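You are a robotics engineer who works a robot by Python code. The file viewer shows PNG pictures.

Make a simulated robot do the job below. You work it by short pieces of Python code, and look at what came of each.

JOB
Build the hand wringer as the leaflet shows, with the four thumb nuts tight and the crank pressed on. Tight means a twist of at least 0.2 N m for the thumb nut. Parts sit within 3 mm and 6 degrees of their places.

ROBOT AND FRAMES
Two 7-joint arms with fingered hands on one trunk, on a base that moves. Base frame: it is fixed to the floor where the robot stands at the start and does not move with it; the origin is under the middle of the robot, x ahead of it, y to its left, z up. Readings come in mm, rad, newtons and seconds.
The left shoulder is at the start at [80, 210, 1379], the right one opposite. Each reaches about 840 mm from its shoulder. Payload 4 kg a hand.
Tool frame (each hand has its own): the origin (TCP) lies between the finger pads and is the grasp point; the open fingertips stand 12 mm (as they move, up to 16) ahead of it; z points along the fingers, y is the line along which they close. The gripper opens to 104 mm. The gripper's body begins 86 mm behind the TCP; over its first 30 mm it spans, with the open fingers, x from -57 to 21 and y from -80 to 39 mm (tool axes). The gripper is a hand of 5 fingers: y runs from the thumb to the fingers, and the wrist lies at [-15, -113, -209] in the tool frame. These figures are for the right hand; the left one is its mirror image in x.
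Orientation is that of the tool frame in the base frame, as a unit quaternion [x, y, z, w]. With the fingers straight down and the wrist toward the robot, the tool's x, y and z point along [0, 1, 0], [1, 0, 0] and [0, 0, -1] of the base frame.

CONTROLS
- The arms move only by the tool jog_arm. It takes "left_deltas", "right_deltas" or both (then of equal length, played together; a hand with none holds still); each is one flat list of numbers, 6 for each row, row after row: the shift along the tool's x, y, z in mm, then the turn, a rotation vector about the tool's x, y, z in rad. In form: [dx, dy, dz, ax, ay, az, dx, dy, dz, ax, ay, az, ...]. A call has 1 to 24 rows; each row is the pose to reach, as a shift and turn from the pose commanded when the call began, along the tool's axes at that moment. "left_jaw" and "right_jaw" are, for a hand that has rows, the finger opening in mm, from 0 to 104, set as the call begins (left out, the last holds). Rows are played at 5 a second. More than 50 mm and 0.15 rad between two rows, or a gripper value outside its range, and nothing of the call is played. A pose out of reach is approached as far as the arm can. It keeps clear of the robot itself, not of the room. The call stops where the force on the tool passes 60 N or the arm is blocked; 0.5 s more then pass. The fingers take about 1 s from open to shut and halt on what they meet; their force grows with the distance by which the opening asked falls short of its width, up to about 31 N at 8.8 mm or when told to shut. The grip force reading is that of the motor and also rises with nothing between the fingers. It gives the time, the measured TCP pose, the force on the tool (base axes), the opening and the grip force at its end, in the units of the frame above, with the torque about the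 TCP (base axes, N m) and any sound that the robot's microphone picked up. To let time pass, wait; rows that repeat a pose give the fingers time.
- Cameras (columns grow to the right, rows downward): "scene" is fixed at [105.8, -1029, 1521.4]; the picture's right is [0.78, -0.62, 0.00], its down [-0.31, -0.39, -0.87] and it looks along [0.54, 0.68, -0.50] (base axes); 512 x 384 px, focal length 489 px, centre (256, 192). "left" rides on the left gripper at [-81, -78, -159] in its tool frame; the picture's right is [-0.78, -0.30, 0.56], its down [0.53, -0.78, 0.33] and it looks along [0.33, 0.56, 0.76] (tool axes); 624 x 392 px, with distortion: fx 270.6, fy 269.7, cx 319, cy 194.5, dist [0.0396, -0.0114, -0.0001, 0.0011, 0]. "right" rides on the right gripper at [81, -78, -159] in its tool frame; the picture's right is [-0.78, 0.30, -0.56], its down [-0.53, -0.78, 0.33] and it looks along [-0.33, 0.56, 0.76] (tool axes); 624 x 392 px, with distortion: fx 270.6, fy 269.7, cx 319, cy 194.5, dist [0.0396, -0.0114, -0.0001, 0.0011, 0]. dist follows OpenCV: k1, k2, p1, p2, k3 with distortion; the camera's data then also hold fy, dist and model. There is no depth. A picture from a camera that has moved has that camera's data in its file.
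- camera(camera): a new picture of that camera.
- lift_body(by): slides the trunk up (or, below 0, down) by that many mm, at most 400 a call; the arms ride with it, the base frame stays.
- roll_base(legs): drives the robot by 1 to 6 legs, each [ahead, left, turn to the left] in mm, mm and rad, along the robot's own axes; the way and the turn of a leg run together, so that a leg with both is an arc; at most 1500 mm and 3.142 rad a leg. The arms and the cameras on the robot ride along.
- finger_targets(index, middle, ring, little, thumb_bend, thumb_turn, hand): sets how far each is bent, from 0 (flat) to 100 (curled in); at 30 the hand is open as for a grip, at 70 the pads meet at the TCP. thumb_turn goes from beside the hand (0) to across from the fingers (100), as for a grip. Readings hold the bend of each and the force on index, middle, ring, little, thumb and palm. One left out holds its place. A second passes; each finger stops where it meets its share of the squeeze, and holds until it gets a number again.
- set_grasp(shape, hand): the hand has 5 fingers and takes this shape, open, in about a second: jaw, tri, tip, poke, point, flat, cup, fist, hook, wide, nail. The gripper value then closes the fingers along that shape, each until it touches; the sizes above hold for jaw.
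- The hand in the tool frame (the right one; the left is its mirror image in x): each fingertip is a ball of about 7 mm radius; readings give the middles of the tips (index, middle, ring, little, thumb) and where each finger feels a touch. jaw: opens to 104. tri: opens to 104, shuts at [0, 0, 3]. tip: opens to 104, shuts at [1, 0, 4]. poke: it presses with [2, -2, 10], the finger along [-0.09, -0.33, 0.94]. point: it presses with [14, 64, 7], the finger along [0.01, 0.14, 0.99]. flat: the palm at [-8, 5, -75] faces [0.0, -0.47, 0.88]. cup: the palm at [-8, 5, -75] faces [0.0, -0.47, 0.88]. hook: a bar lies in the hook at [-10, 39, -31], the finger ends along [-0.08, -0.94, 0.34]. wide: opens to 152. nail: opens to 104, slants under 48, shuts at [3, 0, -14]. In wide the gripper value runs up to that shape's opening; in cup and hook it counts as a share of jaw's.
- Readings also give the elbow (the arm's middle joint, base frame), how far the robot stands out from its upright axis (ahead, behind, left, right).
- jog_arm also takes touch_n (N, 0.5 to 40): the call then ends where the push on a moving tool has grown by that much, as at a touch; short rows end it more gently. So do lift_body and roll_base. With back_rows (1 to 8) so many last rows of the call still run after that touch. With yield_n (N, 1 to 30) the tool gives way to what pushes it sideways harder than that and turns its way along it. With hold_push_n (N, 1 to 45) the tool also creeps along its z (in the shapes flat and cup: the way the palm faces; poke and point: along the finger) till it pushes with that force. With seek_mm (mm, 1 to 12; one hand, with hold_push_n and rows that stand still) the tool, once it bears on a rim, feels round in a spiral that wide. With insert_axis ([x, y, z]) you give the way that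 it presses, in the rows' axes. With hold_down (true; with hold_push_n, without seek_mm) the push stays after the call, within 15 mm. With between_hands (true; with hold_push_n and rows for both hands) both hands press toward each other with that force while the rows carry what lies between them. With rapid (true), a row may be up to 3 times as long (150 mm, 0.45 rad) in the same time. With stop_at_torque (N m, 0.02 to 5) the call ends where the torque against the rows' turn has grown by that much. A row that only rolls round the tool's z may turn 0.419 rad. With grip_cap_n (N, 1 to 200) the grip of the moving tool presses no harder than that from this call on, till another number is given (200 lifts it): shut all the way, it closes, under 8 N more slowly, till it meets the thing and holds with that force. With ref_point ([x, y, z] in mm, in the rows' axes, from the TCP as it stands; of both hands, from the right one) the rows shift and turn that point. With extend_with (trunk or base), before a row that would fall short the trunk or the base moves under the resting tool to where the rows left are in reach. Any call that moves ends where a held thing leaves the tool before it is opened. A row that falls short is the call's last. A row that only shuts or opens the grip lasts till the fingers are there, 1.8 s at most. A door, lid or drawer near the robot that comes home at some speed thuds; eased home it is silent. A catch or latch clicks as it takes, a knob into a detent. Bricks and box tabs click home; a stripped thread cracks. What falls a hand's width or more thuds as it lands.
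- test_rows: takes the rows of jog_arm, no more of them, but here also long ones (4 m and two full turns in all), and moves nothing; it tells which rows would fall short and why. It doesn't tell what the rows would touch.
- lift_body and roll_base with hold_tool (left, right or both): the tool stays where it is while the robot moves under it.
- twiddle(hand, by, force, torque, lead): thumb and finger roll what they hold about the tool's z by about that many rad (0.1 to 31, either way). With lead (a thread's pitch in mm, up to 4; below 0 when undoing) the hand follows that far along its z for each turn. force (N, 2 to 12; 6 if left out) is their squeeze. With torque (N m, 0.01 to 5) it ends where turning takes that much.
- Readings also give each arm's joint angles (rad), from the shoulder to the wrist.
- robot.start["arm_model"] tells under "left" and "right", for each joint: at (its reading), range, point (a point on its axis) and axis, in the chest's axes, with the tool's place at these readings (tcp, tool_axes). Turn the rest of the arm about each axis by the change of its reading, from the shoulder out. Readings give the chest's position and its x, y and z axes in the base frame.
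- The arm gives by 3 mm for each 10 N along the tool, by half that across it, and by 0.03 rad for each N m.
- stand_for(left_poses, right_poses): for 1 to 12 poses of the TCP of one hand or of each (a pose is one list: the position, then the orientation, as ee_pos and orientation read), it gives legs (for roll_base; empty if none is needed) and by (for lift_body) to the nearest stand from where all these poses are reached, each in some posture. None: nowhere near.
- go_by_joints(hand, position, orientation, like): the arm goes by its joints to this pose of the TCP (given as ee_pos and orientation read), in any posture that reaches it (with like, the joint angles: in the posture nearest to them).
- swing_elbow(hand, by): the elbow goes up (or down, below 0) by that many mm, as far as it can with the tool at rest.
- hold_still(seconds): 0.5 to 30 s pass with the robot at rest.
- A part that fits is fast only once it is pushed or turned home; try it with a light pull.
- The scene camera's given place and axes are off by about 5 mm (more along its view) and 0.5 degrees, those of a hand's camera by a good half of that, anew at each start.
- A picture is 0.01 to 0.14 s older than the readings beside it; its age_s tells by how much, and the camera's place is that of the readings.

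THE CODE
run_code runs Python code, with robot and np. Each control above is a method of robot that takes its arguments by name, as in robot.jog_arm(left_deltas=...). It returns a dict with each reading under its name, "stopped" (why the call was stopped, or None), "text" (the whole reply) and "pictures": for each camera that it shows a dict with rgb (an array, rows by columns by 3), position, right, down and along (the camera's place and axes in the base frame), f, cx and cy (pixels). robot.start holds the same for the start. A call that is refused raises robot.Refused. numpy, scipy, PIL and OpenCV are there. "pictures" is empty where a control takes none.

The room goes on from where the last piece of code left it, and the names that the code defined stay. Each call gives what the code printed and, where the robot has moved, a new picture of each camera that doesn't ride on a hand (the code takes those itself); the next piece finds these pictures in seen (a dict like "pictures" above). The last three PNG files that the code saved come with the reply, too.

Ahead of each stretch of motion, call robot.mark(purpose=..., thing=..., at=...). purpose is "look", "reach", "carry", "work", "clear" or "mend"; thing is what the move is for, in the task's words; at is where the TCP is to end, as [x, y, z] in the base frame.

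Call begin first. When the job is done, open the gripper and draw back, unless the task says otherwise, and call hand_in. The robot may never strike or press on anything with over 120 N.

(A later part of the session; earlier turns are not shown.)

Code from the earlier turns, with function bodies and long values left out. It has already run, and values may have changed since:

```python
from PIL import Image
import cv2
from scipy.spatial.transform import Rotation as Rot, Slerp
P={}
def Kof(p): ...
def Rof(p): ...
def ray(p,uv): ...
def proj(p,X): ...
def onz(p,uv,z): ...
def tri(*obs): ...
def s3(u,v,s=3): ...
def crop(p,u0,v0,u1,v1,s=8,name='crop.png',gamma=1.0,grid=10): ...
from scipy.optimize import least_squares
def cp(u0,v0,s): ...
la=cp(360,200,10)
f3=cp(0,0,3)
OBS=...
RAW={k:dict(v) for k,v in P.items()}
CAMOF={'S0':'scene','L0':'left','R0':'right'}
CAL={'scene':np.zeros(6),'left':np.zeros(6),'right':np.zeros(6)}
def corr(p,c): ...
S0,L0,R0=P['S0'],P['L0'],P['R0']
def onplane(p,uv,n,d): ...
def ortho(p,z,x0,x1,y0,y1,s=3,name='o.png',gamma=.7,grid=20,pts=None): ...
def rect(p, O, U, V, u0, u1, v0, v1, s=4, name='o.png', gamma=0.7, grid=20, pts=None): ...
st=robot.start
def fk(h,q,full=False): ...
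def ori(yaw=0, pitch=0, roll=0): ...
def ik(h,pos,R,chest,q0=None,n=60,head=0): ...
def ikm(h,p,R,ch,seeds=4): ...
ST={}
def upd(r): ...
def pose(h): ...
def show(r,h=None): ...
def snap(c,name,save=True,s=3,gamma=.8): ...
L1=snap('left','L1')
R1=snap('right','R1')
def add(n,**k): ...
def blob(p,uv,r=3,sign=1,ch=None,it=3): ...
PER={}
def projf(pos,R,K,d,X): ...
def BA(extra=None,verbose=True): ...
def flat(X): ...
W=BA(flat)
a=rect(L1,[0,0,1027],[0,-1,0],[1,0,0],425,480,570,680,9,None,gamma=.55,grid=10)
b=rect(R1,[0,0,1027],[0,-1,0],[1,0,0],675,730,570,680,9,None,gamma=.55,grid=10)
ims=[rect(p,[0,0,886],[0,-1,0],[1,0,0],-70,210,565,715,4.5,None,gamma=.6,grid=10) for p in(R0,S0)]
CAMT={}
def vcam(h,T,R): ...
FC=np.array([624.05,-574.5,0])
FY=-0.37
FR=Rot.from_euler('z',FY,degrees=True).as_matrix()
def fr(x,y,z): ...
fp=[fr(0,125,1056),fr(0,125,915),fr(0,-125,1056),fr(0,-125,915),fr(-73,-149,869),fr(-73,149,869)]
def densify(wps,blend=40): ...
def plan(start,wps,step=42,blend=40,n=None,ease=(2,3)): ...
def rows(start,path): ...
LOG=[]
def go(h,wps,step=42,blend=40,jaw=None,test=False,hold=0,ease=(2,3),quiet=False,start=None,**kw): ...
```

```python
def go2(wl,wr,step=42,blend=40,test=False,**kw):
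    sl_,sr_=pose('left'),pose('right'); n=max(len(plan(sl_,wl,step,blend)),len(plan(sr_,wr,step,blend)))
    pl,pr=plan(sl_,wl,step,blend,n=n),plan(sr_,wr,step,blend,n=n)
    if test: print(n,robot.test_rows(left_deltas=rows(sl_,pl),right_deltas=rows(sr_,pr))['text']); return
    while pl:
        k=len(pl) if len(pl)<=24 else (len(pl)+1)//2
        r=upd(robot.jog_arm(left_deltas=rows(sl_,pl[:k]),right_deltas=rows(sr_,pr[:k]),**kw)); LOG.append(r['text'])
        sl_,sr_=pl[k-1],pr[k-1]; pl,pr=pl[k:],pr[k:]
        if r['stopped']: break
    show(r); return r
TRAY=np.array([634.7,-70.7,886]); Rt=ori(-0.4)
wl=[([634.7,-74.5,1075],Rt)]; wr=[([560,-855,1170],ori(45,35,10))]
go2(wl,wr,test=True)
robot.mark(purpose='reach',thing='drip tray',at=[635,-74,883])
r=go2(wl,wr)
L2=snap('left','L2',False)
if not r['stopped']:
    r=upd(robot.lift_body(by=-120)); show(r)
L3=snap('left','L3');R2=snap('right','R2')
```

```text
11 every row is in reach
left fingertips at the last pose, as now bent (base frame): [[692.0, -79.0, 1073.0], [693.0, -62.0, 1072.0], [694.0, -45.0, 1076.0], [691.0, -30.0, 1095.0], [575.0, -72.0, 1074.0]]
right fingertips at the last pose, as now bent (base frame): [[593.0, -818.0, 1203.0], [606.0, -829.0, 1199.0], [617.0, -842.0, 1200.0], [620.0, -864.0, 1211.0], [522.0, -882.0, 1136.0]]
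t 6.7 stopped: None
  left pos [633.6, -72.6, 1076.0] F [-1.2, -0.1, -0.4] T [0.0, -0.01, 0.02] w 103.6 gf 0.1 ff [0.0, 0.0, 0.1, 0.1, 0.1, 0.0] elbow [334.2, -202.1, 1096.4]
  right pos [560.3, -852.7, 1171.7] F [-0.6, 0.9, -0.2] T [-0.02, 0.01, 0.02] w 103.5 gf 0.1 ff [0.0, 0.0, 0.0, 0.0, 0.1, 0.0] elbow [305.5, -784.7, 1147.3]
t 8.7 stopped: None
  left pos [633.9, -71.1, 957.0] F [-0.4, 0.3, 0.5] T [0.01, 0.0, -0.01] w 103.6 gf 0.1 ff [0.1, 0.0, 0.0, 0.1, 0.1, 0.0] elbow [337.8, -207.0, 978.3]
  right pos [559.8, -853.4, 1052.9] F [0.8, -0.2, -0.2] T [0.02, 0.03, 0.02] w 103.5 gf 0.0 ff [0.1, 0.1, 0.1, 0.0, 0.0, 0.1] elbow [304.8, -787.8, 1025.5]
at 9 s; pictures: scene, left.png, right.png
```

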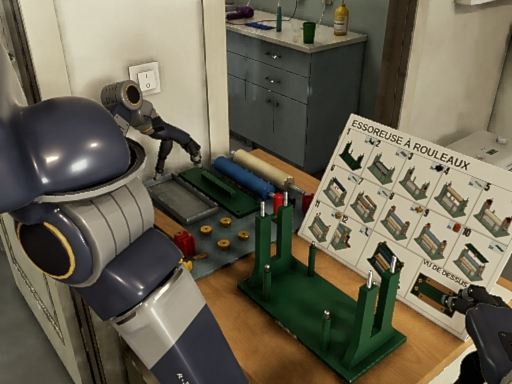

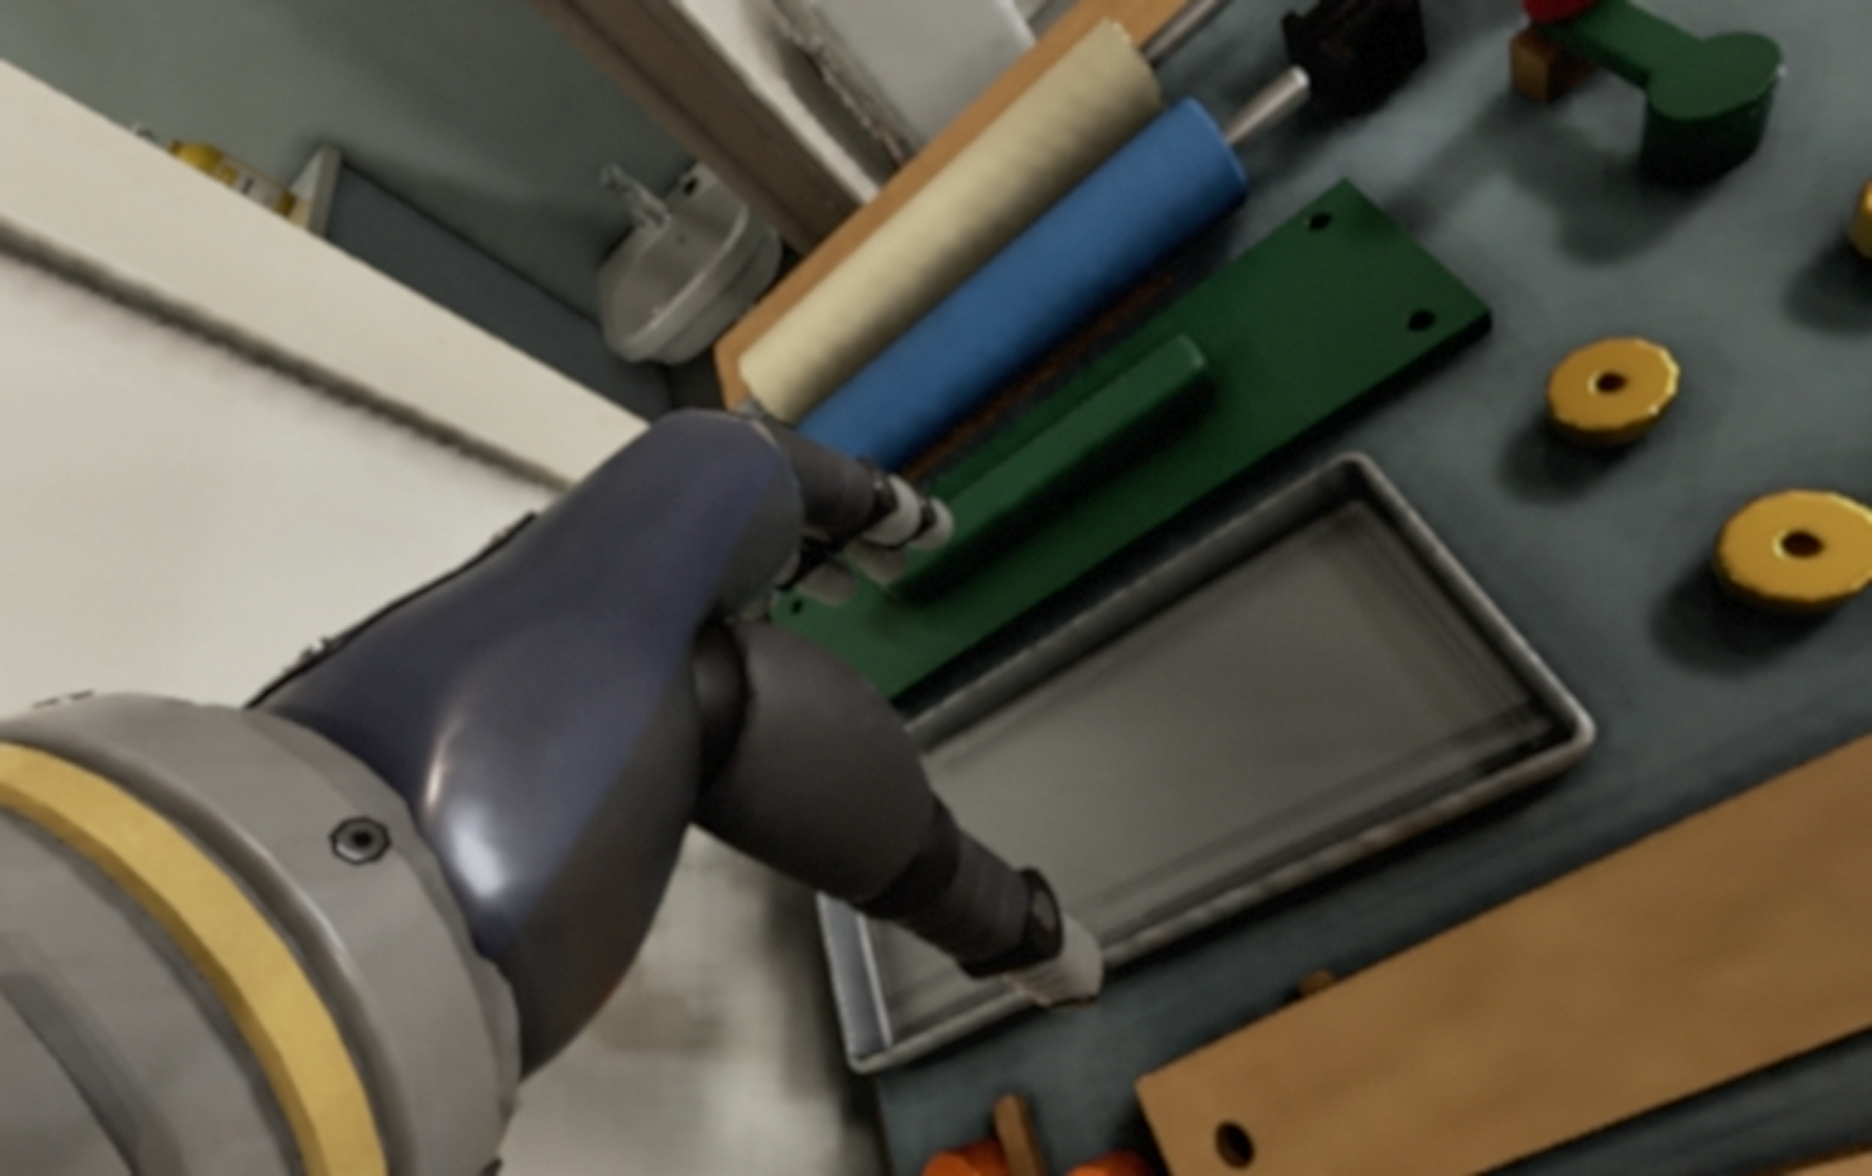

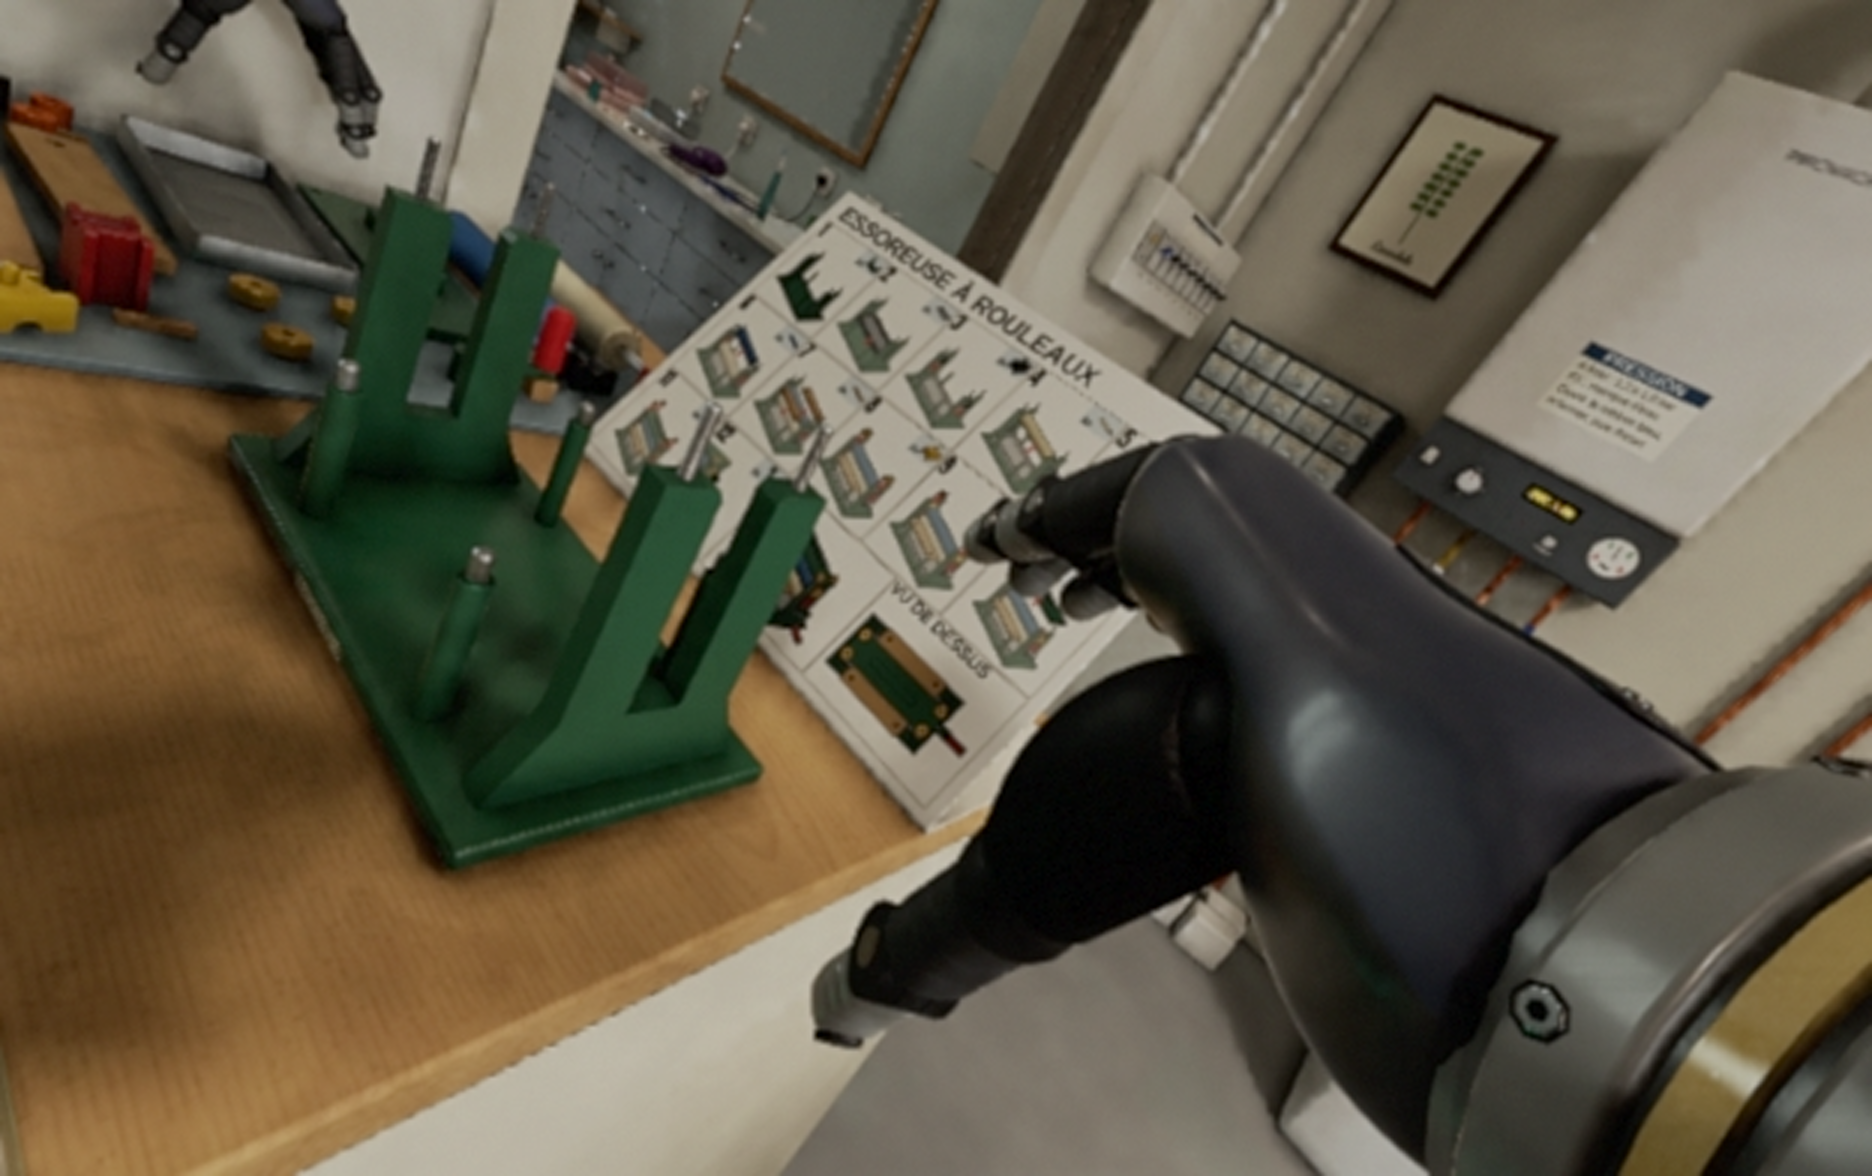

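```python
def auto(pic,names,r=3,sign=-1,ch=None,tol=3):
    p=P[pic]
    for n in names:
        uv=proj(p,W[n])[0]
        if not(6<uv[0]<p['rgb'].shape[1]-6 and 6<uv[1]<p['rgb'].shape[0]-6): continue
        rr=r if r<0 else r*p['f']/np.linalg.norm(W[n]-p['position'])+1.2
        b=blob(p,uv,abs(rr),sign,ch)
        print(pic,n,(b-uv).round(2),end='; ')
        if np.linalg.norm(b-uv)<tol: add(n,**{pic:b})
    print()
auto('L2',['nut1','nut2','nut3','nut4','pNR','pFR','b1R','b1L','b2L','b2R','or2'],4)
auto('L3',['nut1','nut2','pNR','pFR','b1L','pFL'],4.5)
auto('R2',['lf1','lf2','lf3','lf4'],3,1,[1,0,0])
CAMOF.update(L2='left',L3='left',R2='right')
crop(R2,70,40,290,295,6,'a.png',gamma=.55)
Image.fromarray(cv2.resize(L2['rgb'],None,fx=3,fy=3,interpolation=cv2.INTER_CUBIC)).save('b.png')
```

```text
L2 nut1 [-1.05  0.95]; L2 nut2 [-1.02  1.11]; L2 nut3 [-0.85  0.95]; L2 pNR [-0.39  0.99]; L2 pFR [-0.06  1.25]; L2 b1R [-0.66  1.79]; L2 b1L [-0.67  1.67]; L2 or2 [-0.85  1.83]; 
L3 nut1 [-0.14  1.83]; L3 nut2 [-0.23  1.88]; L3 pNR [0.47 1.55]; L3 pFR [0.79 1.84]; L3 b1L [0.17 1.75]; L3 pFL [-0.54  1.18]; 
R2 lf1 [-1.33 -2.9 ]; R2 lf2 [-1.1  -2.58]; R2 lf3 [4.06 1.52]; R2 lf4 [2.57 3.33];
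at 9 s; pictures: a.png, b.png
```

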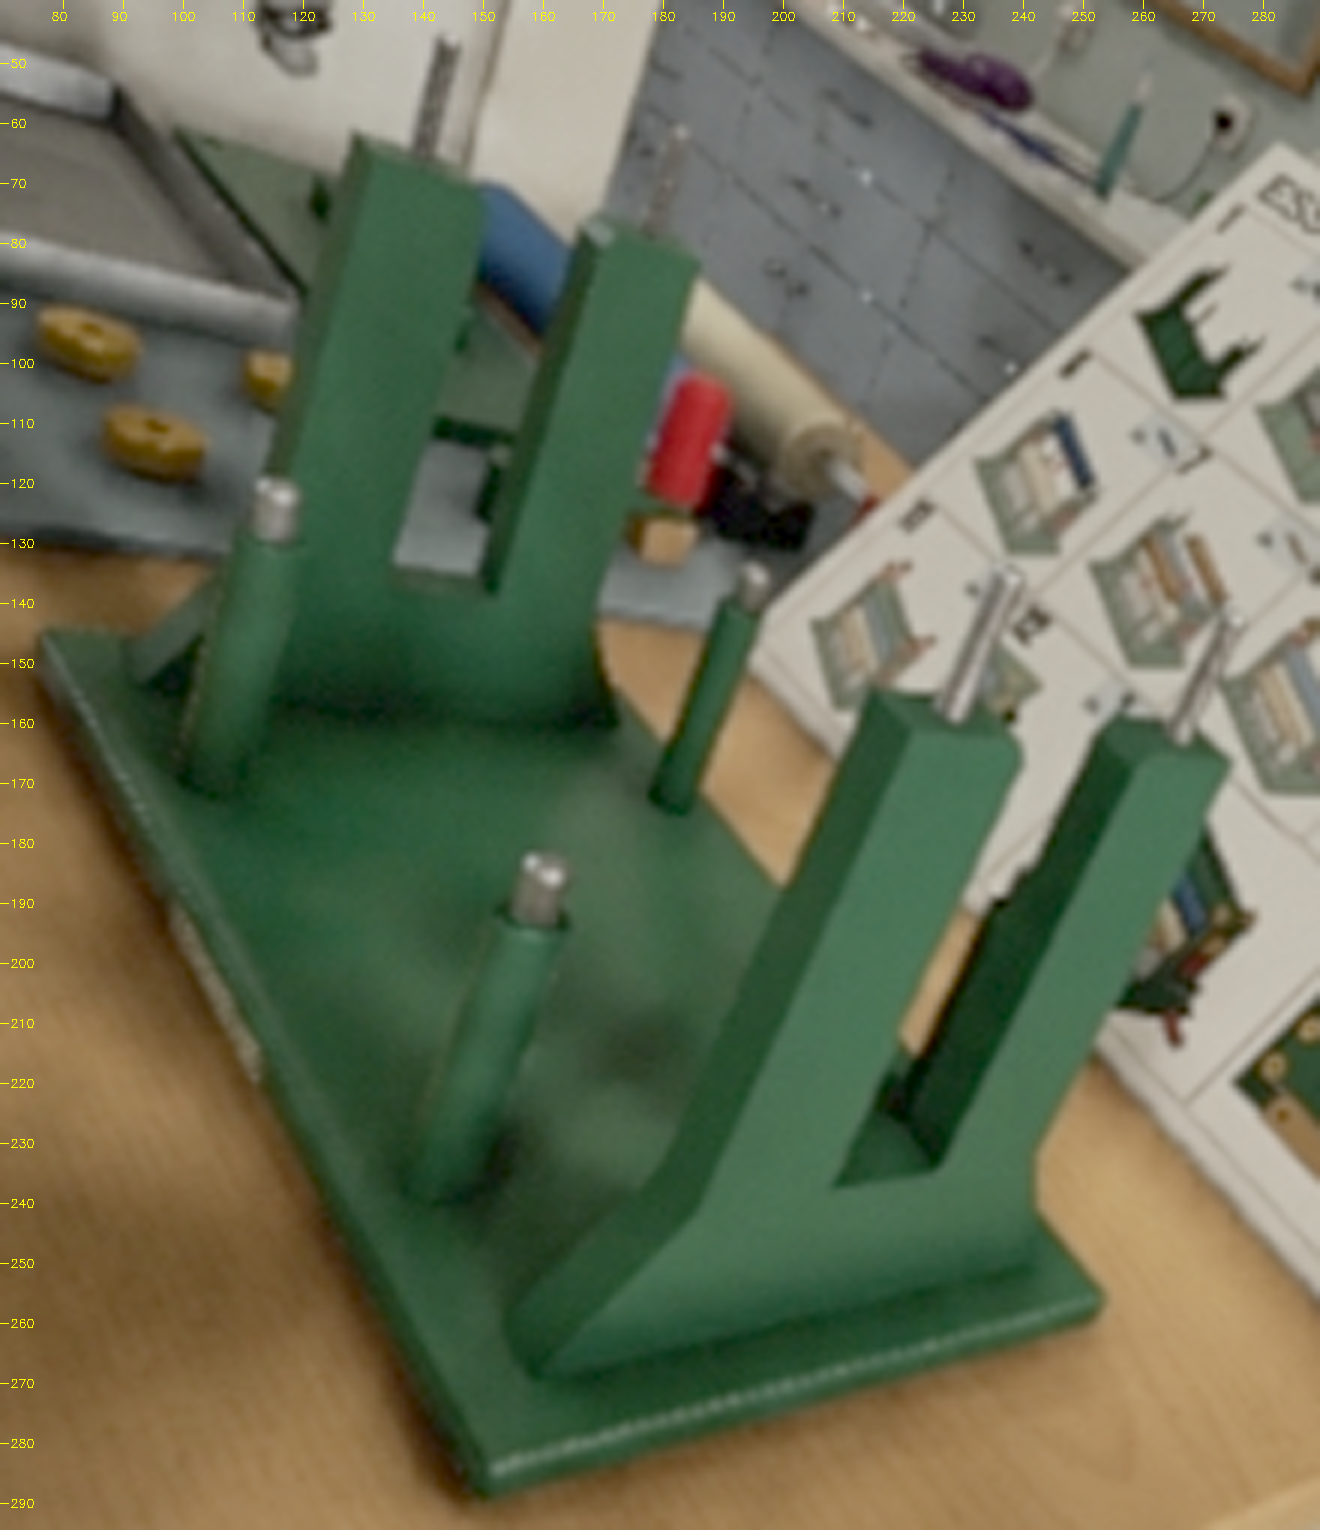

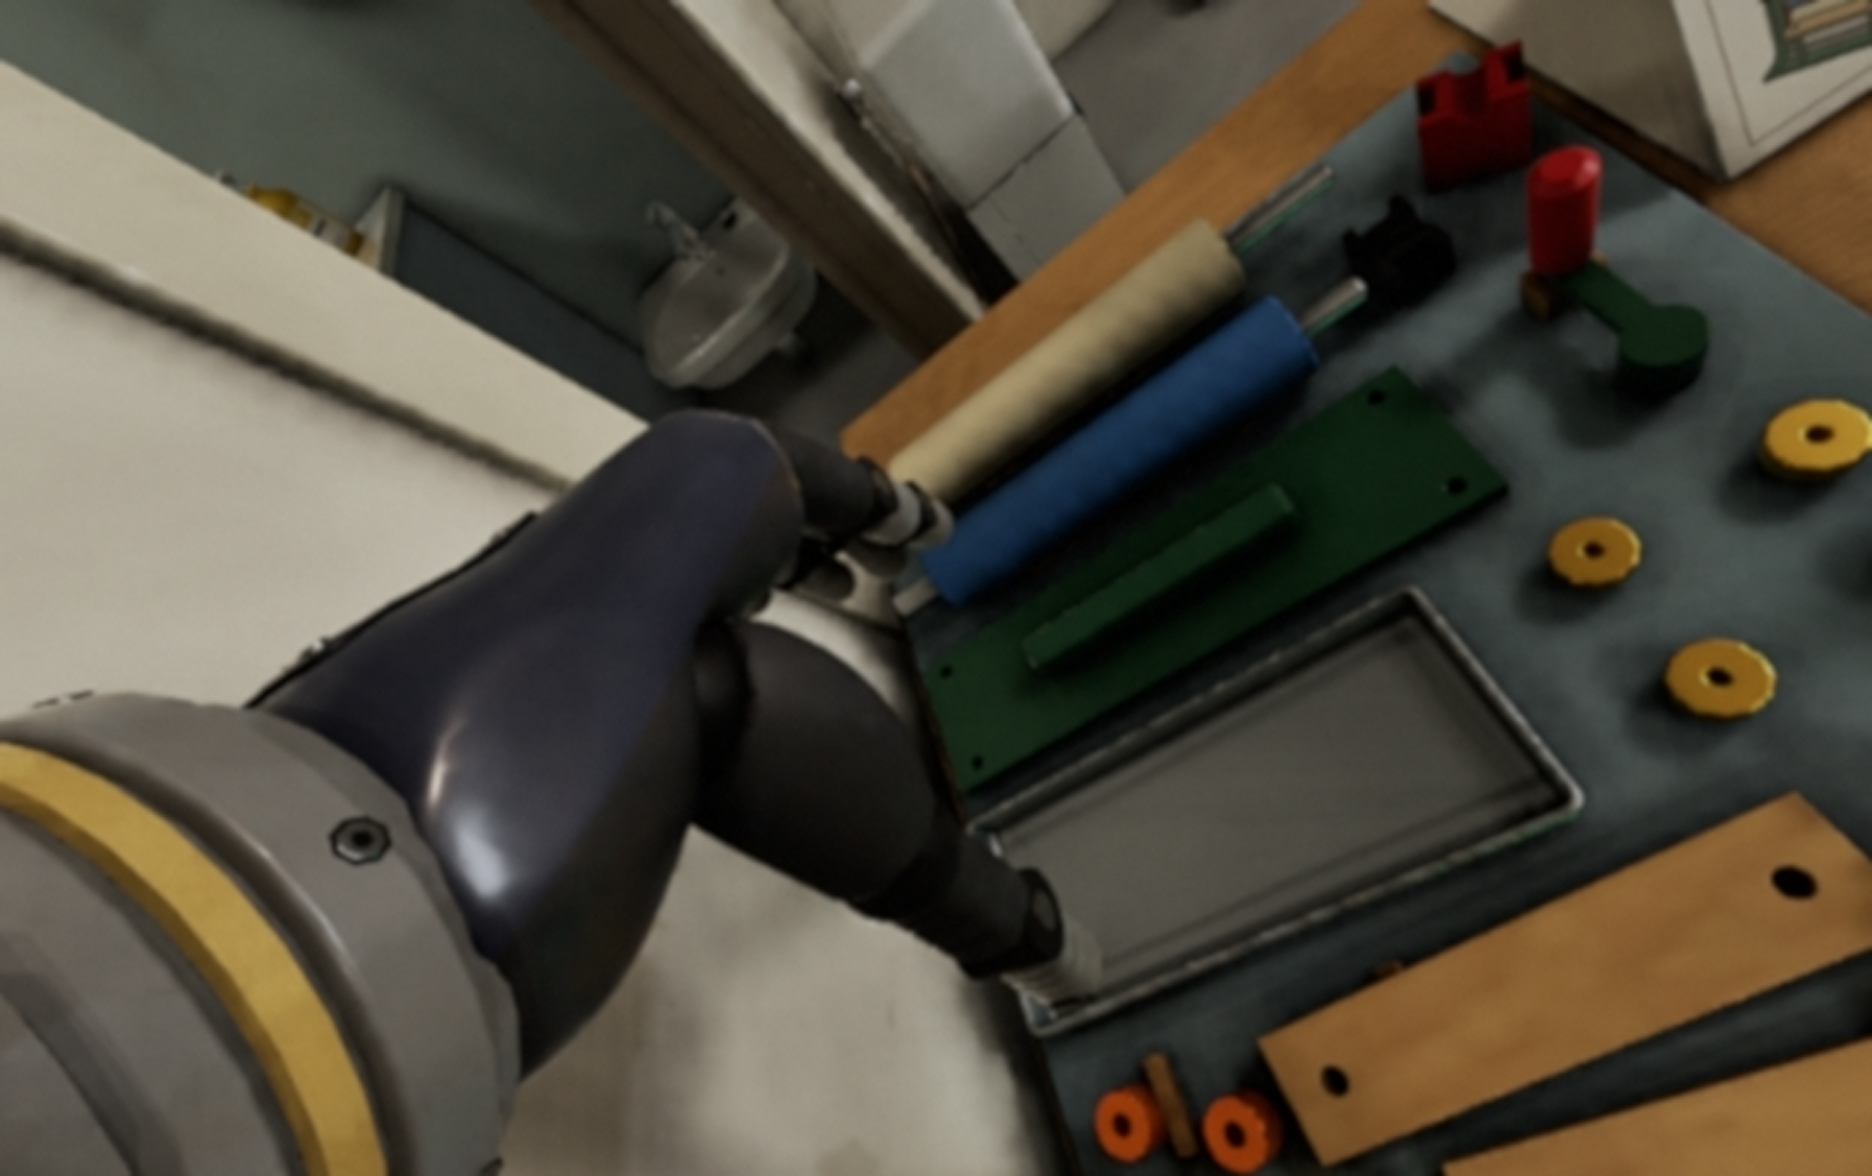

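```python
r2=cp(70,40,6)
add('sLNt',R2=r2(447,41)); add('sLFt',R2=r2(682,127)); add('sRNt',R2=r2(1010,573)); add('sRNb',R2=r2(950,714)); add('sRFt',R2=r2(1232,618)); add('sRFb',R2=r2(1179,737))
add('pstNL',R2=r2(279,484)); add('pstFL',R2=r2(757,567)); add('pstNR',R2=r2(547,860)); add('baseNR',R2=r2(487,1474)); add('baseFR',R2=r2(1103,1295)); add('baseNL',R2=r2(42,633))
add('nut2',R2=r2(93,331)); add('nut4',R2=r2(156,431))
for n,uv in dict(lf1=(872,634),lf2=(847,653),lf3=(943,709),lf4=(917,730)).items(): add(n,R2=blob(R2,f3(*uv),2.7,1,[1,0,0]))
add('pFL',L2=blob(L2,f3(945,671),3,-1)); add('pNL',L2=blob(L2,f3(977,762),3,-1))
add('or1',L2=blob(L2,f3(1123,1125),4,-1),L0=blob(L0,la(284,420),3.5,-1))
for n in['nut1','nut2','nut3','nut4','b1L','b1R','b2L','b2R','pNR','pFR','pNL','pFL','or2']:
    for i in('L0','R0'):
        if i in OBS[n]:
            b=blob(P[i],OBS[n][i],4.5*270/np.linalg.norm(W[n]-P[i]['position'])+1.2,-1)
            if np.linalg.norm(b-OBS[n][i])<1: OBS[n][i]=b
W=BA(flat)
def tipsW(h): T,R=pose(h); return T+np.array(ST[h+'_fingertips'])@R.T
def draw(p,box,s,name,segs=(),circ=(),gamma=.6,pts=()):
    u0,v0,u1,v1=box; a=(255*(p['rgb'][v0:v1,u0:u1]/255.)**gamma).astype(np.uint8); a=cv2.resize(a,None,fx=s,fy=s,interpolation=cv2.INTER_CUBIC)
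    f=lambda X:((projf(p['position'],Rof(p),*Kof(p),np.array(X,float))-[u0,v0]+.5)*s-.5)
    for sg in segs:
        sg=np.array(sg,float); pts_=np.concatenate([np.linspace(x,y,8) for x,y in zip(sg,sg[1:])])
        if (((pts_-p['position'])@p['along'])<5).any(): continue
        cv2.polylines(a,[(f(pts_)*16).astype(np.int32)],False,(255,0,255),1,cv2.LINE_AA,4)
    for c,r in circ:
        v=np.array(c)-p['position'];v/=np.linalg.norm(v);e1=np.cross(v,[0.1,0.2,1]);e1/=np.linalg.norm(e1);e2=np.cross(v,e1);t=np.linspace(0,6.283,40)[:,None]
        cv2.polylines(a,[(f(c+r*(np.cos(t)*e1+np.sin(t)*e2))*16).astype(np.int32)],False,(0,255,255),1,cv2.LINE_AA,4)
    for q in pts: cv2.drawMarker(a,tuple(f(q).round().astype(int).tolist()),(255,255,0),cv2.MARKER_CROSS,9,1)
    if name: Image.fromarray(a).save(name)
    return a
a=draw(P['L2'],(240,140,390,350),6,None,circ=[(vcam('left',*pose('left'))['position']*0+t,7) for t in []])
ims=[]
for h,p,box in(('left',L3,(240,140,390,350)),('right',R2,(250,150,400,360))):
    q=vcam(h,*pose(h)); q['rgb']=p['rgb']; ims.append(draw(q,box,6,None,circ=[(t,7) for t in tipsW(h)]))
Image.fromarray(np.hstack(ims)).save('a.png')
```

```text
S0 rms 0.32 [('baseNL', [-0.5, -0.9]), ('baseNR', [-0.5, 1.2])] 0
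L0 rms 0.1 [] [-0.0726  0.1994 -0.1272  0.0007  0.0007 -0.0007]
R0 rms 0.15 [] [ 2.187e-01  1.990e-02 -6.692e-01 -3.000e-04 -1.000e-04 -1.000e-04]
L1 rms 0.24 [('sLFt', [-0.6, -0.7])] [-3.469e-01  1.929e-01 -3.050e-01  1.000e-04 -2.000e-04 -4.000e-04]
R1 rms 0.23 [] [ 4.700e-02 -2.863e-01  5.303e-01  1.000e-04  7.000e-04 -9.000e-04]
L2 rms 0.1 [] [ 6.450e-01 -1.246e-01  6.817e-01 -4.000e-04 -9.000e-04  3.000e-04]
L3 rms 0.06 [] [-1.347e-01 -1.143e-01 -2.823e-01 -2.000e-04  1.000e-04  5.000e-04]
R2 rms 0.32 [('sLFt', [-0.8, 0.3]), ('lf2', [0.9, 0.5])] [-1.959e-01  2.872e-01  7.080e-02  3.000e-04 -2.000e-04  1.100e-03]
{'scene': [0.1897, -2.2281, 3.2514, 0.0086, -0.0091, -0.0071], 'left': [0.7193, 4.7731, -5.6716, 0.003, -0.0038, -0.0027], 'right': [1.7958, 0.5194, -1.2954, 0.0015, 0.0051, 0.0007]}
{'nut1': [654.6, -239.5, 882.9], 'nut2': [599.9, -239.2, 882.8], 'nut3': [654.3, -309.2, 882.8], 'nut4': [599.7, -309.0, 882.8], 'b1L': [533.7, -65.5, 883.9], 'b1R': [542.2, -214.7, 883.9], 'b2L': [483.0, -100.8, 877.3], 'b2R': [482.5, -250.4, 877.3], 'pNR': [705.0, -222.0, 878.4], 'pFR': [761.1, -222.4, 878.3], 'pNL': [707.0, 28.2, 878.3], 'pFL': [763.3, 27.7, 878.3], 'matR': [456.4, -352.7, 863.3], 'or2': [529.0, -24.9, 889.2], 'swI': [643.1, 57.2, 1160.3], 'swO': [642.2, 53.7, 1137.4], 'baseNL': [547.6, -424.4, 870.6], 'sLNt': [592.7, -449.4, 1057.3], 'sLNb': [592.4, -449.8, 1028.2], 'sLFt': [647.5, -450.0, 1057.4], 'sLFb': [647.9, -449.9, 1028.6], 'sRNt': [591.8, -698.5, 1057.3], 'sRNb': [591.8, -698.6, 1028.2], 'sRFt': [646.9, -699.3, 1057.1], 'sRFb': [647.3, -699.6, 1028.5], 'pstNL': [562.1, -498.2, 958.0], 'pstFL': [677.0, -500.3, 957.9], 'pstNR': [561.1, -647.9, 958.1], 'pstFR': [676.9, -649.5, 957.8], 'baseNR': [545.8, -721.2, 871.0], 'baseFR': [692.6, -721.6, 871.2], 'lf1':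 [794.4, -671.0, 911.3], 'lf2': [785.3, -670.5, 897.8], 'lf3': [795.6, -744.2, 910.7], 'lf4': [787.2, -744.1, 896.5], 'or1': [543.2, 16.6, 889.0]}
sd cal [1.3876e+00 2.2348e+00 1.7400e+00 2.1000e-03 2.6000e-03 1.9000e-03
 2.3245e+00 1.3455e+00 1.4767e+00 2.3000e-03 2.0000e-03 1.7000e-03]
at 9 s; pictures: a.png
```

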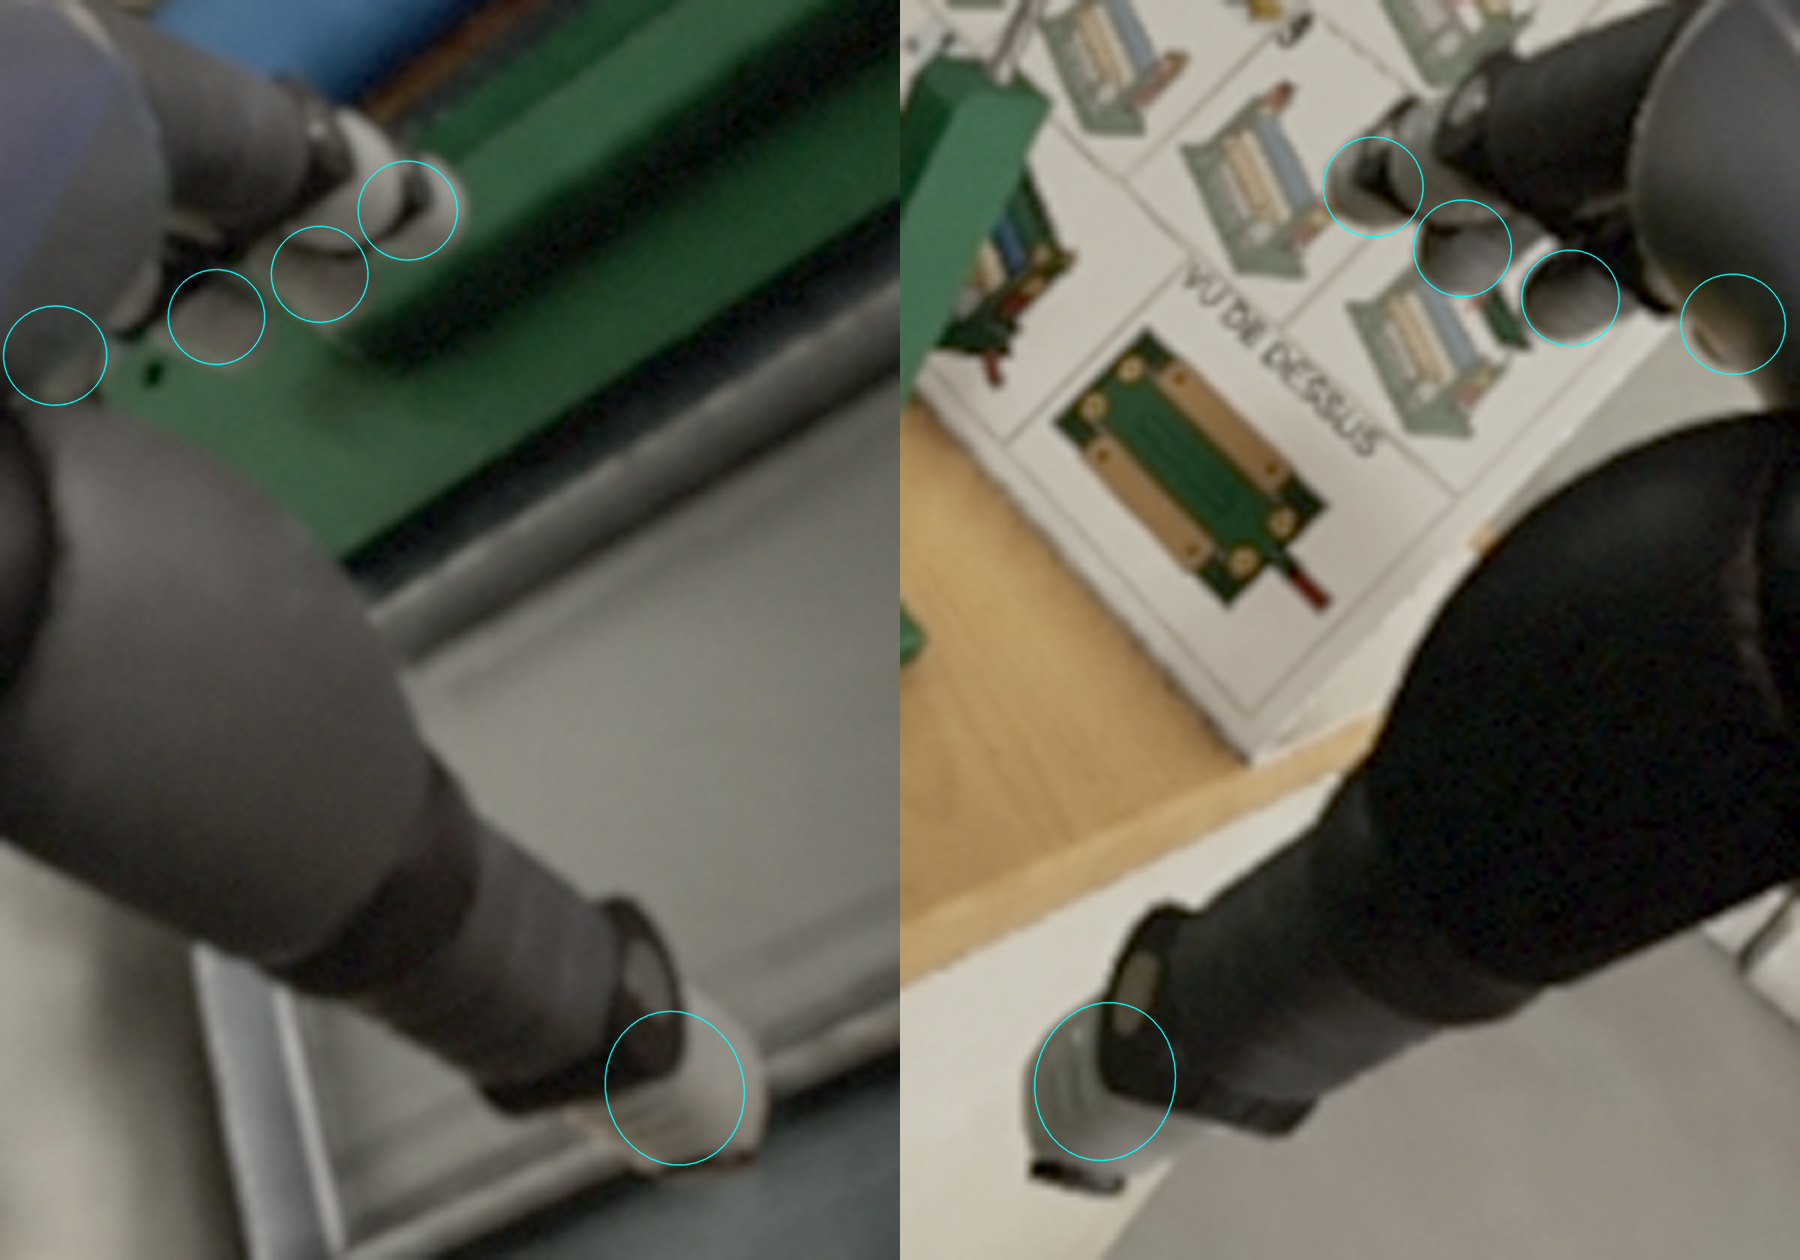

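```python
def nomcam(h):
    m=1 if h=='left' else -1
    R=np.array([[-0.7768,-0.2952*m,0.5563*m],[0.5342*m,-0.7767,0.3336],[0.3337*m,0.5563,0.761]]); U,_,Vt=np.linalg.svd(R)
    return np.array([-81.3*m,-77.9,-159.1]),U@Vt
CAMT={h:nomcam(h) for h in('left','right')}
cl=cp(240,140,6); cr=cp(250,150,6)
TIPOBS={'left':(np.array(st['left_fingertips'])[[0,1,2,4]],np.array([cl(418,205),cl(326,268),cl(222,309),cl(690,1088)])),
        'right':(np.array(st['right_fingertips'])[[0,1,2,4]],np.array([cr(473,182),cr(559,240),cr(671,286),cr(200,1085)]))}
def toolcam(h,c=None):
    p=dict(RAW['L1']); p['position']=CAMT[h][0]; p['right'],p['down'],p['along']=CAMT[h][1]; return corr(p,CAL[h] if c is None else c)
def BA(extra=None,verbose=True):
    names=[n for n in OBS if len(OBS[n])>1]; cams=['scene','left','right']; pics=[i for i in CAMOF if CAMOF[i]!='scene']
    X0=np.array([tri(*[(corr(RAW[i],CAL[CAMOF[i]]),uv) for i,uv in OBS[n].items()])[0] for n in names])
    idx={i:[k for k,n in enumerate(names) if i in OBS[n]] for i in CAMOF}; UV={i:np.array([OBS[names[k]][i] for k in idx[i]]).reshape(-1,2) for i in CAMOF}
    np_=18+6*len(pics)
    def res(x,rep=False):
        c={k:x[6*i:6*i+6] for i,k in enumerate(cams)}; pe={k:x[18+6*i:24+6*i] for i,k in enumerate(pics)}; X=x[np_:].reshape(-1,3); r=[]
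        for i in CAMOF:
            q=corr(RAW[i],c[CAMOF[i]]+pe.get(i,0)); e=projf(q['position'],Rof(q),*Kof(q),X[idx[i]])-UV[i]; r+=list(e.ravel()/.35)
            if rep: print(i,'rms',np.sqrt((e**2).mean()).round(2),[(names[k],a.round(1).tolist()) for k,a in zip(idx[i],e) if np.abs(a).max()>.7],np.round(pe.get(i,0),4).tolist() if i in pe else '')
        for h in('left','right'):
            q=toolcam(h,c[h]); e=projf(q['position'],Rof(q),*Kof(q),TIPOBS[h][0])-TIPOBS[h][1]; r+=list((e/np.array([1,1,1,2.])[:,None]).ravel())
            if rep: print(h,'tips',e.round(1).tolist())
        r+=list(c['scene']/[5,5,10,.009,.009,.009])
        for k in('left','right'): r+=list(c[k]/[3,3,4,.005,.005,.005])
        for k in pics: r+=list(pe[k]/[.6,.6,.6,.0015,.0015,.0015])
        if extra: r+=list(extra(dict(zip(names,X))))
        return np.array(r)
    s=least_squares(res,np.r_[np.concatenate([CAL[k] for k in cams]),np.zeros(6*len(pics)),X0.ravel()],loss='soft_l1',f_scale=2,x_scale='jac')
    for i,k in enumerate(cams): CAL[k]=s.x[6*i:6*i+6]
    for i,k in enumerate(pics): PER[k]=s.x[18+6*i:24+6*i]
    W=dict(zip(names,s.x[np_:].reshape(-1,3)))
    if verbose:
        res(s.x,True); print({k:v.round(4).tolist() for k,v in CAL.items()}); print({k:v.round(1).tolist() for k,v in W.items()})
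        C=np.linalg.inv(s.jac.T@s.jac); print('sd cal',np.sqrt(np.diag(C))[6:18].round(4).tolist(),'sd pt',np.sqrt(np.diag(C))[np_:np_+3].round(2))
    for i in RAW:
        c=CAMOF.get(i,P[i].get('cam'))
        if c: P[i]=corr(RAW[i],CAL[c]+PER.get(i,0)); P[i]['cam']=c
    globals().update({i:P[i] for i in RAW})
    return W
W=BA(flat)
ims=[rect(p,[0,0,888],[0,-1,0],[1,0,0],-70,210,550,715,4.5,None,gamma=.6,grid=10) for p in(L2,L3)]
Image.fromarray(np.vstack(ims)).save('b.png')
print(pose('left')[0],RAW['L3']['position']-pose('left')[1]@CAMT['left'][0])
```

```text
S0 rms 0.32 [('baseNL', [-0.5, -0.9]), ('sRFt', [0.7, 0.6]), ('baseNR', [-0.5, 1.2])] 
L0 rms 0.1 [] [-0.092, 0.2999, -0.2714, 0.0008, 0.0006, -0.0009]
R0 rms 0.14 [] [0.0002, -0.1073, -0.8361, -0.0008, 0.0007, -0.0001]
L1 rms 0.25 [('sLFt', [-0.5, -0.7])] [-0.0697, -0.0356, -0.3073, -0.0002, -0.0006, -0.0002]
R1 rms 0.23 [] [0.0638, -0.413, 0.5053, -0.0, 0.0007, -0.0009]
L2 rms 0.11 [] [0.6733, -0.1457, 0.6549, -0.0004, -0.0009, 0.0003]
L3 rms 0.06 [] [0.0165, -0.0604, -0.2254, -0.0001, -0.0001, 0.0005]
R2 rms 0.32 [('sLFt', [-0.8, 0.4]), ('lf2', [0.9, 0.5])] [-0.194, 0.1803, 0.1355, 0.0003, -0.0006, 0.0012]
left tips [[-0.7, 0.1], [-0.1, 0.2], [0.0, 0.5], [-1.0, -1.5]]
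right tips [[-0.1, -0.2], [0.5, 0.4], [-0.1, 1.1], [0.4, -0.8]]
{'scene': [-0.3923, -1.896, 1.8384, 0.0081, -0.0089, -0.0069], 'left': [-0.6586, 5.5849, -5.3733, 0.0034, -0.0043, -0.0025], 'right': [1.6333, 1.2191, -1.7471, 0.0008, 0.0056, 0.0004]}
{'nut1': [654.6, -238.2, 882.4], 'nut2': [599.8, -238.0, 882.3], 'nut3': [654.2, -308.1, 882.3], 'nut4': [599.6, -307.9, 882.3], 'b1L': [533.4, -63.9, 883.5], 'b1R': [541.9, -213.4, 883.4], 'b2L': [482.7, -99.3, 876.8], 'b2R': [482.0, -249.3, 876.8], 'pNR': [705.1, -220.6, 878.0], 'pFR': [761.2, -221.1, 877.9], 'pNL': [706.9, 30.0, 877.9], 'pFL': [763.3, 29.4, 877.9], 'matR': [455.9, -351.8, 862.7], 'or2': [528.7, -23.2, 888.9], 'swI': [642.7, 58.8, 1160.5], 'swO': [641.8, 55.3, 1137.6], 'baseNL': [547.4, -423.4, 869.9], 'sLNt': [592.7, -448.3, 1056.9], 'sLNb': [592.4, -448.7, 1027.7], 'sLFt': [647.7, -448.9, 1057.0], 'sLFb': [648.1, -448.8, 1028.1], 'sRNt': [591.7, -698.3, 1056.9], 'sRNb': [591.8, -698.4, 1027.7], 'sRFt': [647.0, -699.1, 1056.7], 'sRFb': [647.4, -699.3, 1028.1], 'pstNL': [562.0, -497.3, 957.4], 'pstFL': [677.3, -499.3, 957.3], 'pstNR': [561.0, -647.4, 957.4], 'pstFR': [677.2, -649.1, 957.1], 'baseNR': [545.7, -721.0, 870.2], 'baseFR': [692.9, -721.3, 870.4], 'lf1': [794.9, -670.5, 910.6], 'lf2': [785.8, -670.1, 897.1], 'lf3': [796.1, -744.0, 910.0], 'lf4': [787.7, -743.8, 895.8], 'or1': [542.9, 18.3, 888.7]}
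sd cal [0.7291, 0.605, 1.017, 0.002, 0.0025, 0.0017, 0.6268, 0.6829, 1.0607, 0.0022, 0.0019, 0.0015] sd pt [0.86 0.67 1.03]
[633.9 -71.1 957. ] [634.00994088 -72.2907065  957.40961719]
at 9 s; pictures: b.png
```

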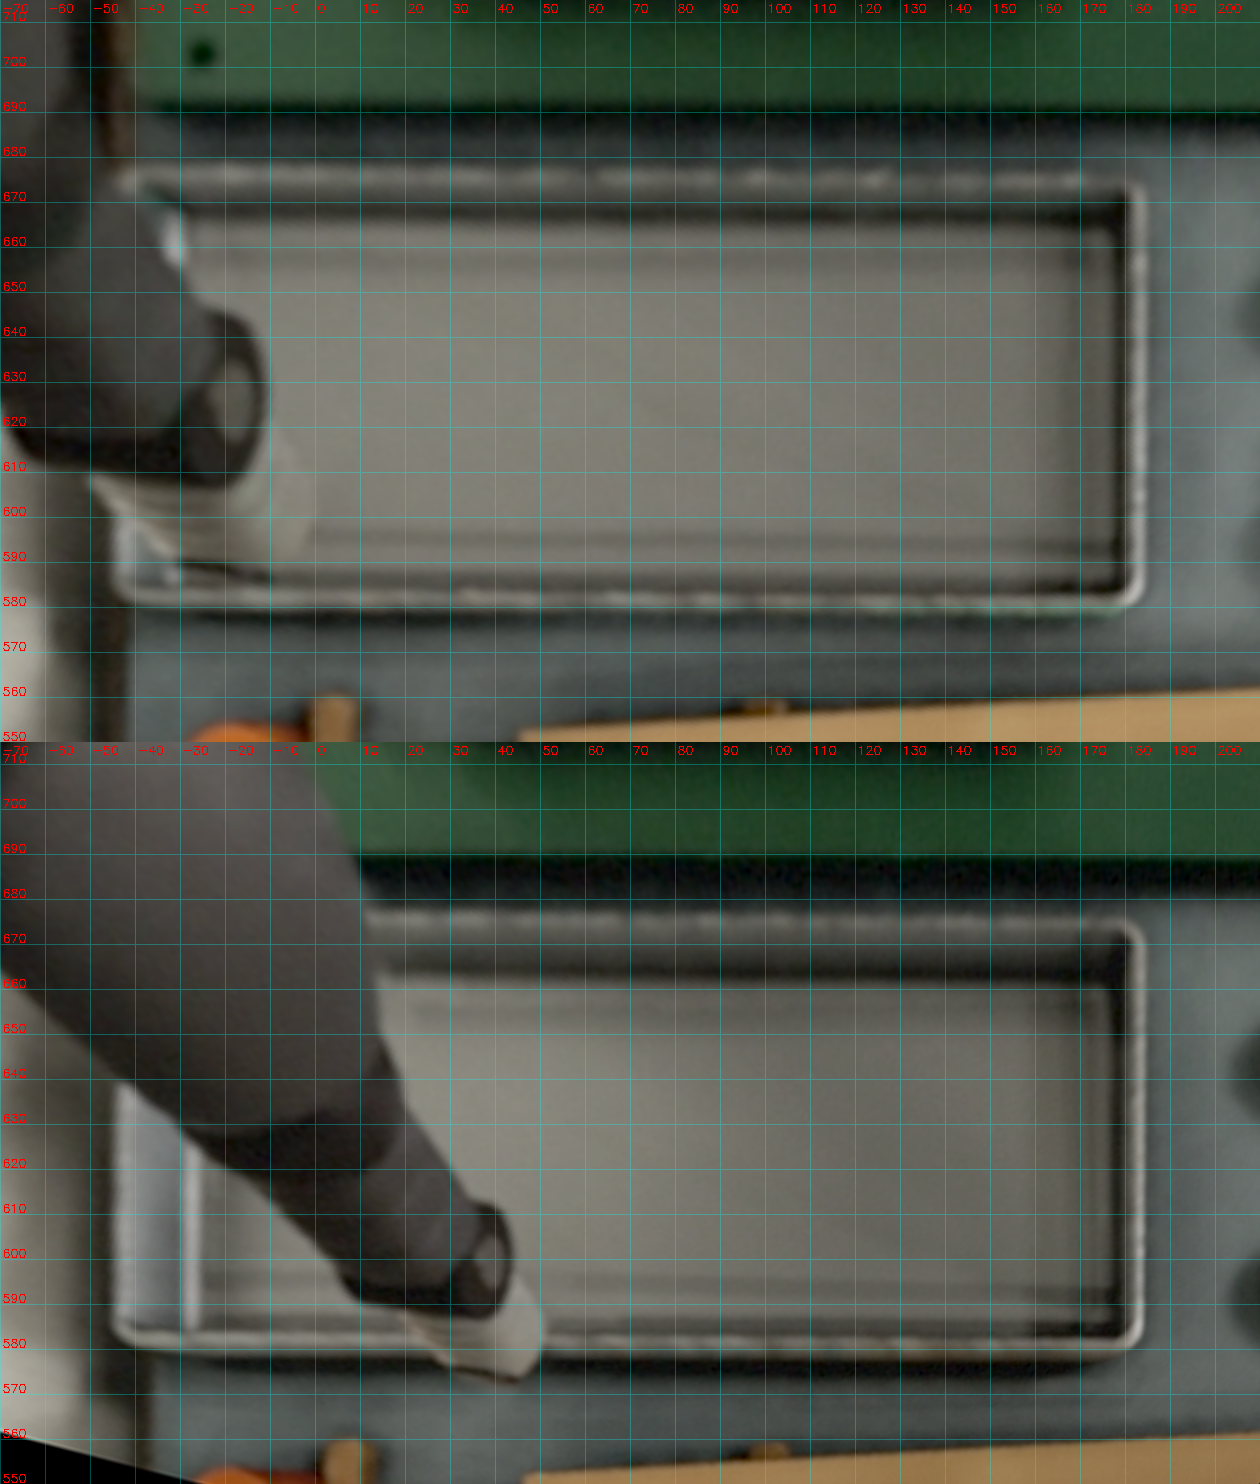

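```python
def setframe():
    global FC,FY,FR
    S=np.array([W[n+e] for n in['sLN','sLF','sRN','sRF'] for e in 'tb']+[W[n] for n in['pstNL','pstFL','pstNR','pstFR']])
    FC=np.r_[S[:,:2].mean(0),0]; d=(S[:4].mean(0)-S[4:8].mean(0))*250+(S[8:10].mean(0)-S[10:].mean(0))*75; FY=-np.degrees(np.arctan2(d[0],d[1])); FR=Rot.from_euler('z',FY,degrees=True).as_matrix(); print(FC,FY)
setframe()
Rt=ori(-0.35)
r=go('left',[([628.6,-73.5,902],Rt)],step=25)
L4=snap('left','L4',False)
def box(c,dx,dy,yaw=0):
    R=Rot.from_euler('z',yaw,degrees=True).as_matrix(); return [np.array(c)+R@[a*dx/2,b*dy/2,0] for a,b in[(1,1),(1,-1),(-1,-1),(-1,1),(1,1)]]
tw=tipsW('left'); print(tw.round(1))
draw(L4,(200,40,624,392),4,'a.png',segs=[box([628.5,-69.6,888],97.5,229.3,-.35)],circ=[(t,7) for t in tw])
```

```text
[ 619.69278939 -573.56740258    0.        ] -0.18053268739770864
t 10.0 stopped: None
  left pos [629.4, -75.2, 899.9] F [0.0, -0.2, 0.1] T [-0.02, -0.01, 0.05] w 103.6 gf 0.0 ff [0.1, 0.1, 0.0, 0.1, 0.0, 0.0] elbow [295.3, -205.4, 967.1]
  err [ 0.8 -1.7 -2.1] [-0.16  0.    0.03]
[[687.5 -81.4 897. ]
 [688.2 -64.4 896.4]
 [689.6 -48.2 900.7]
 [686.  -32.3 918.2]
 [570.5 -74.9 898. ]]
at 10 s; pictures: scene, a.png
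```

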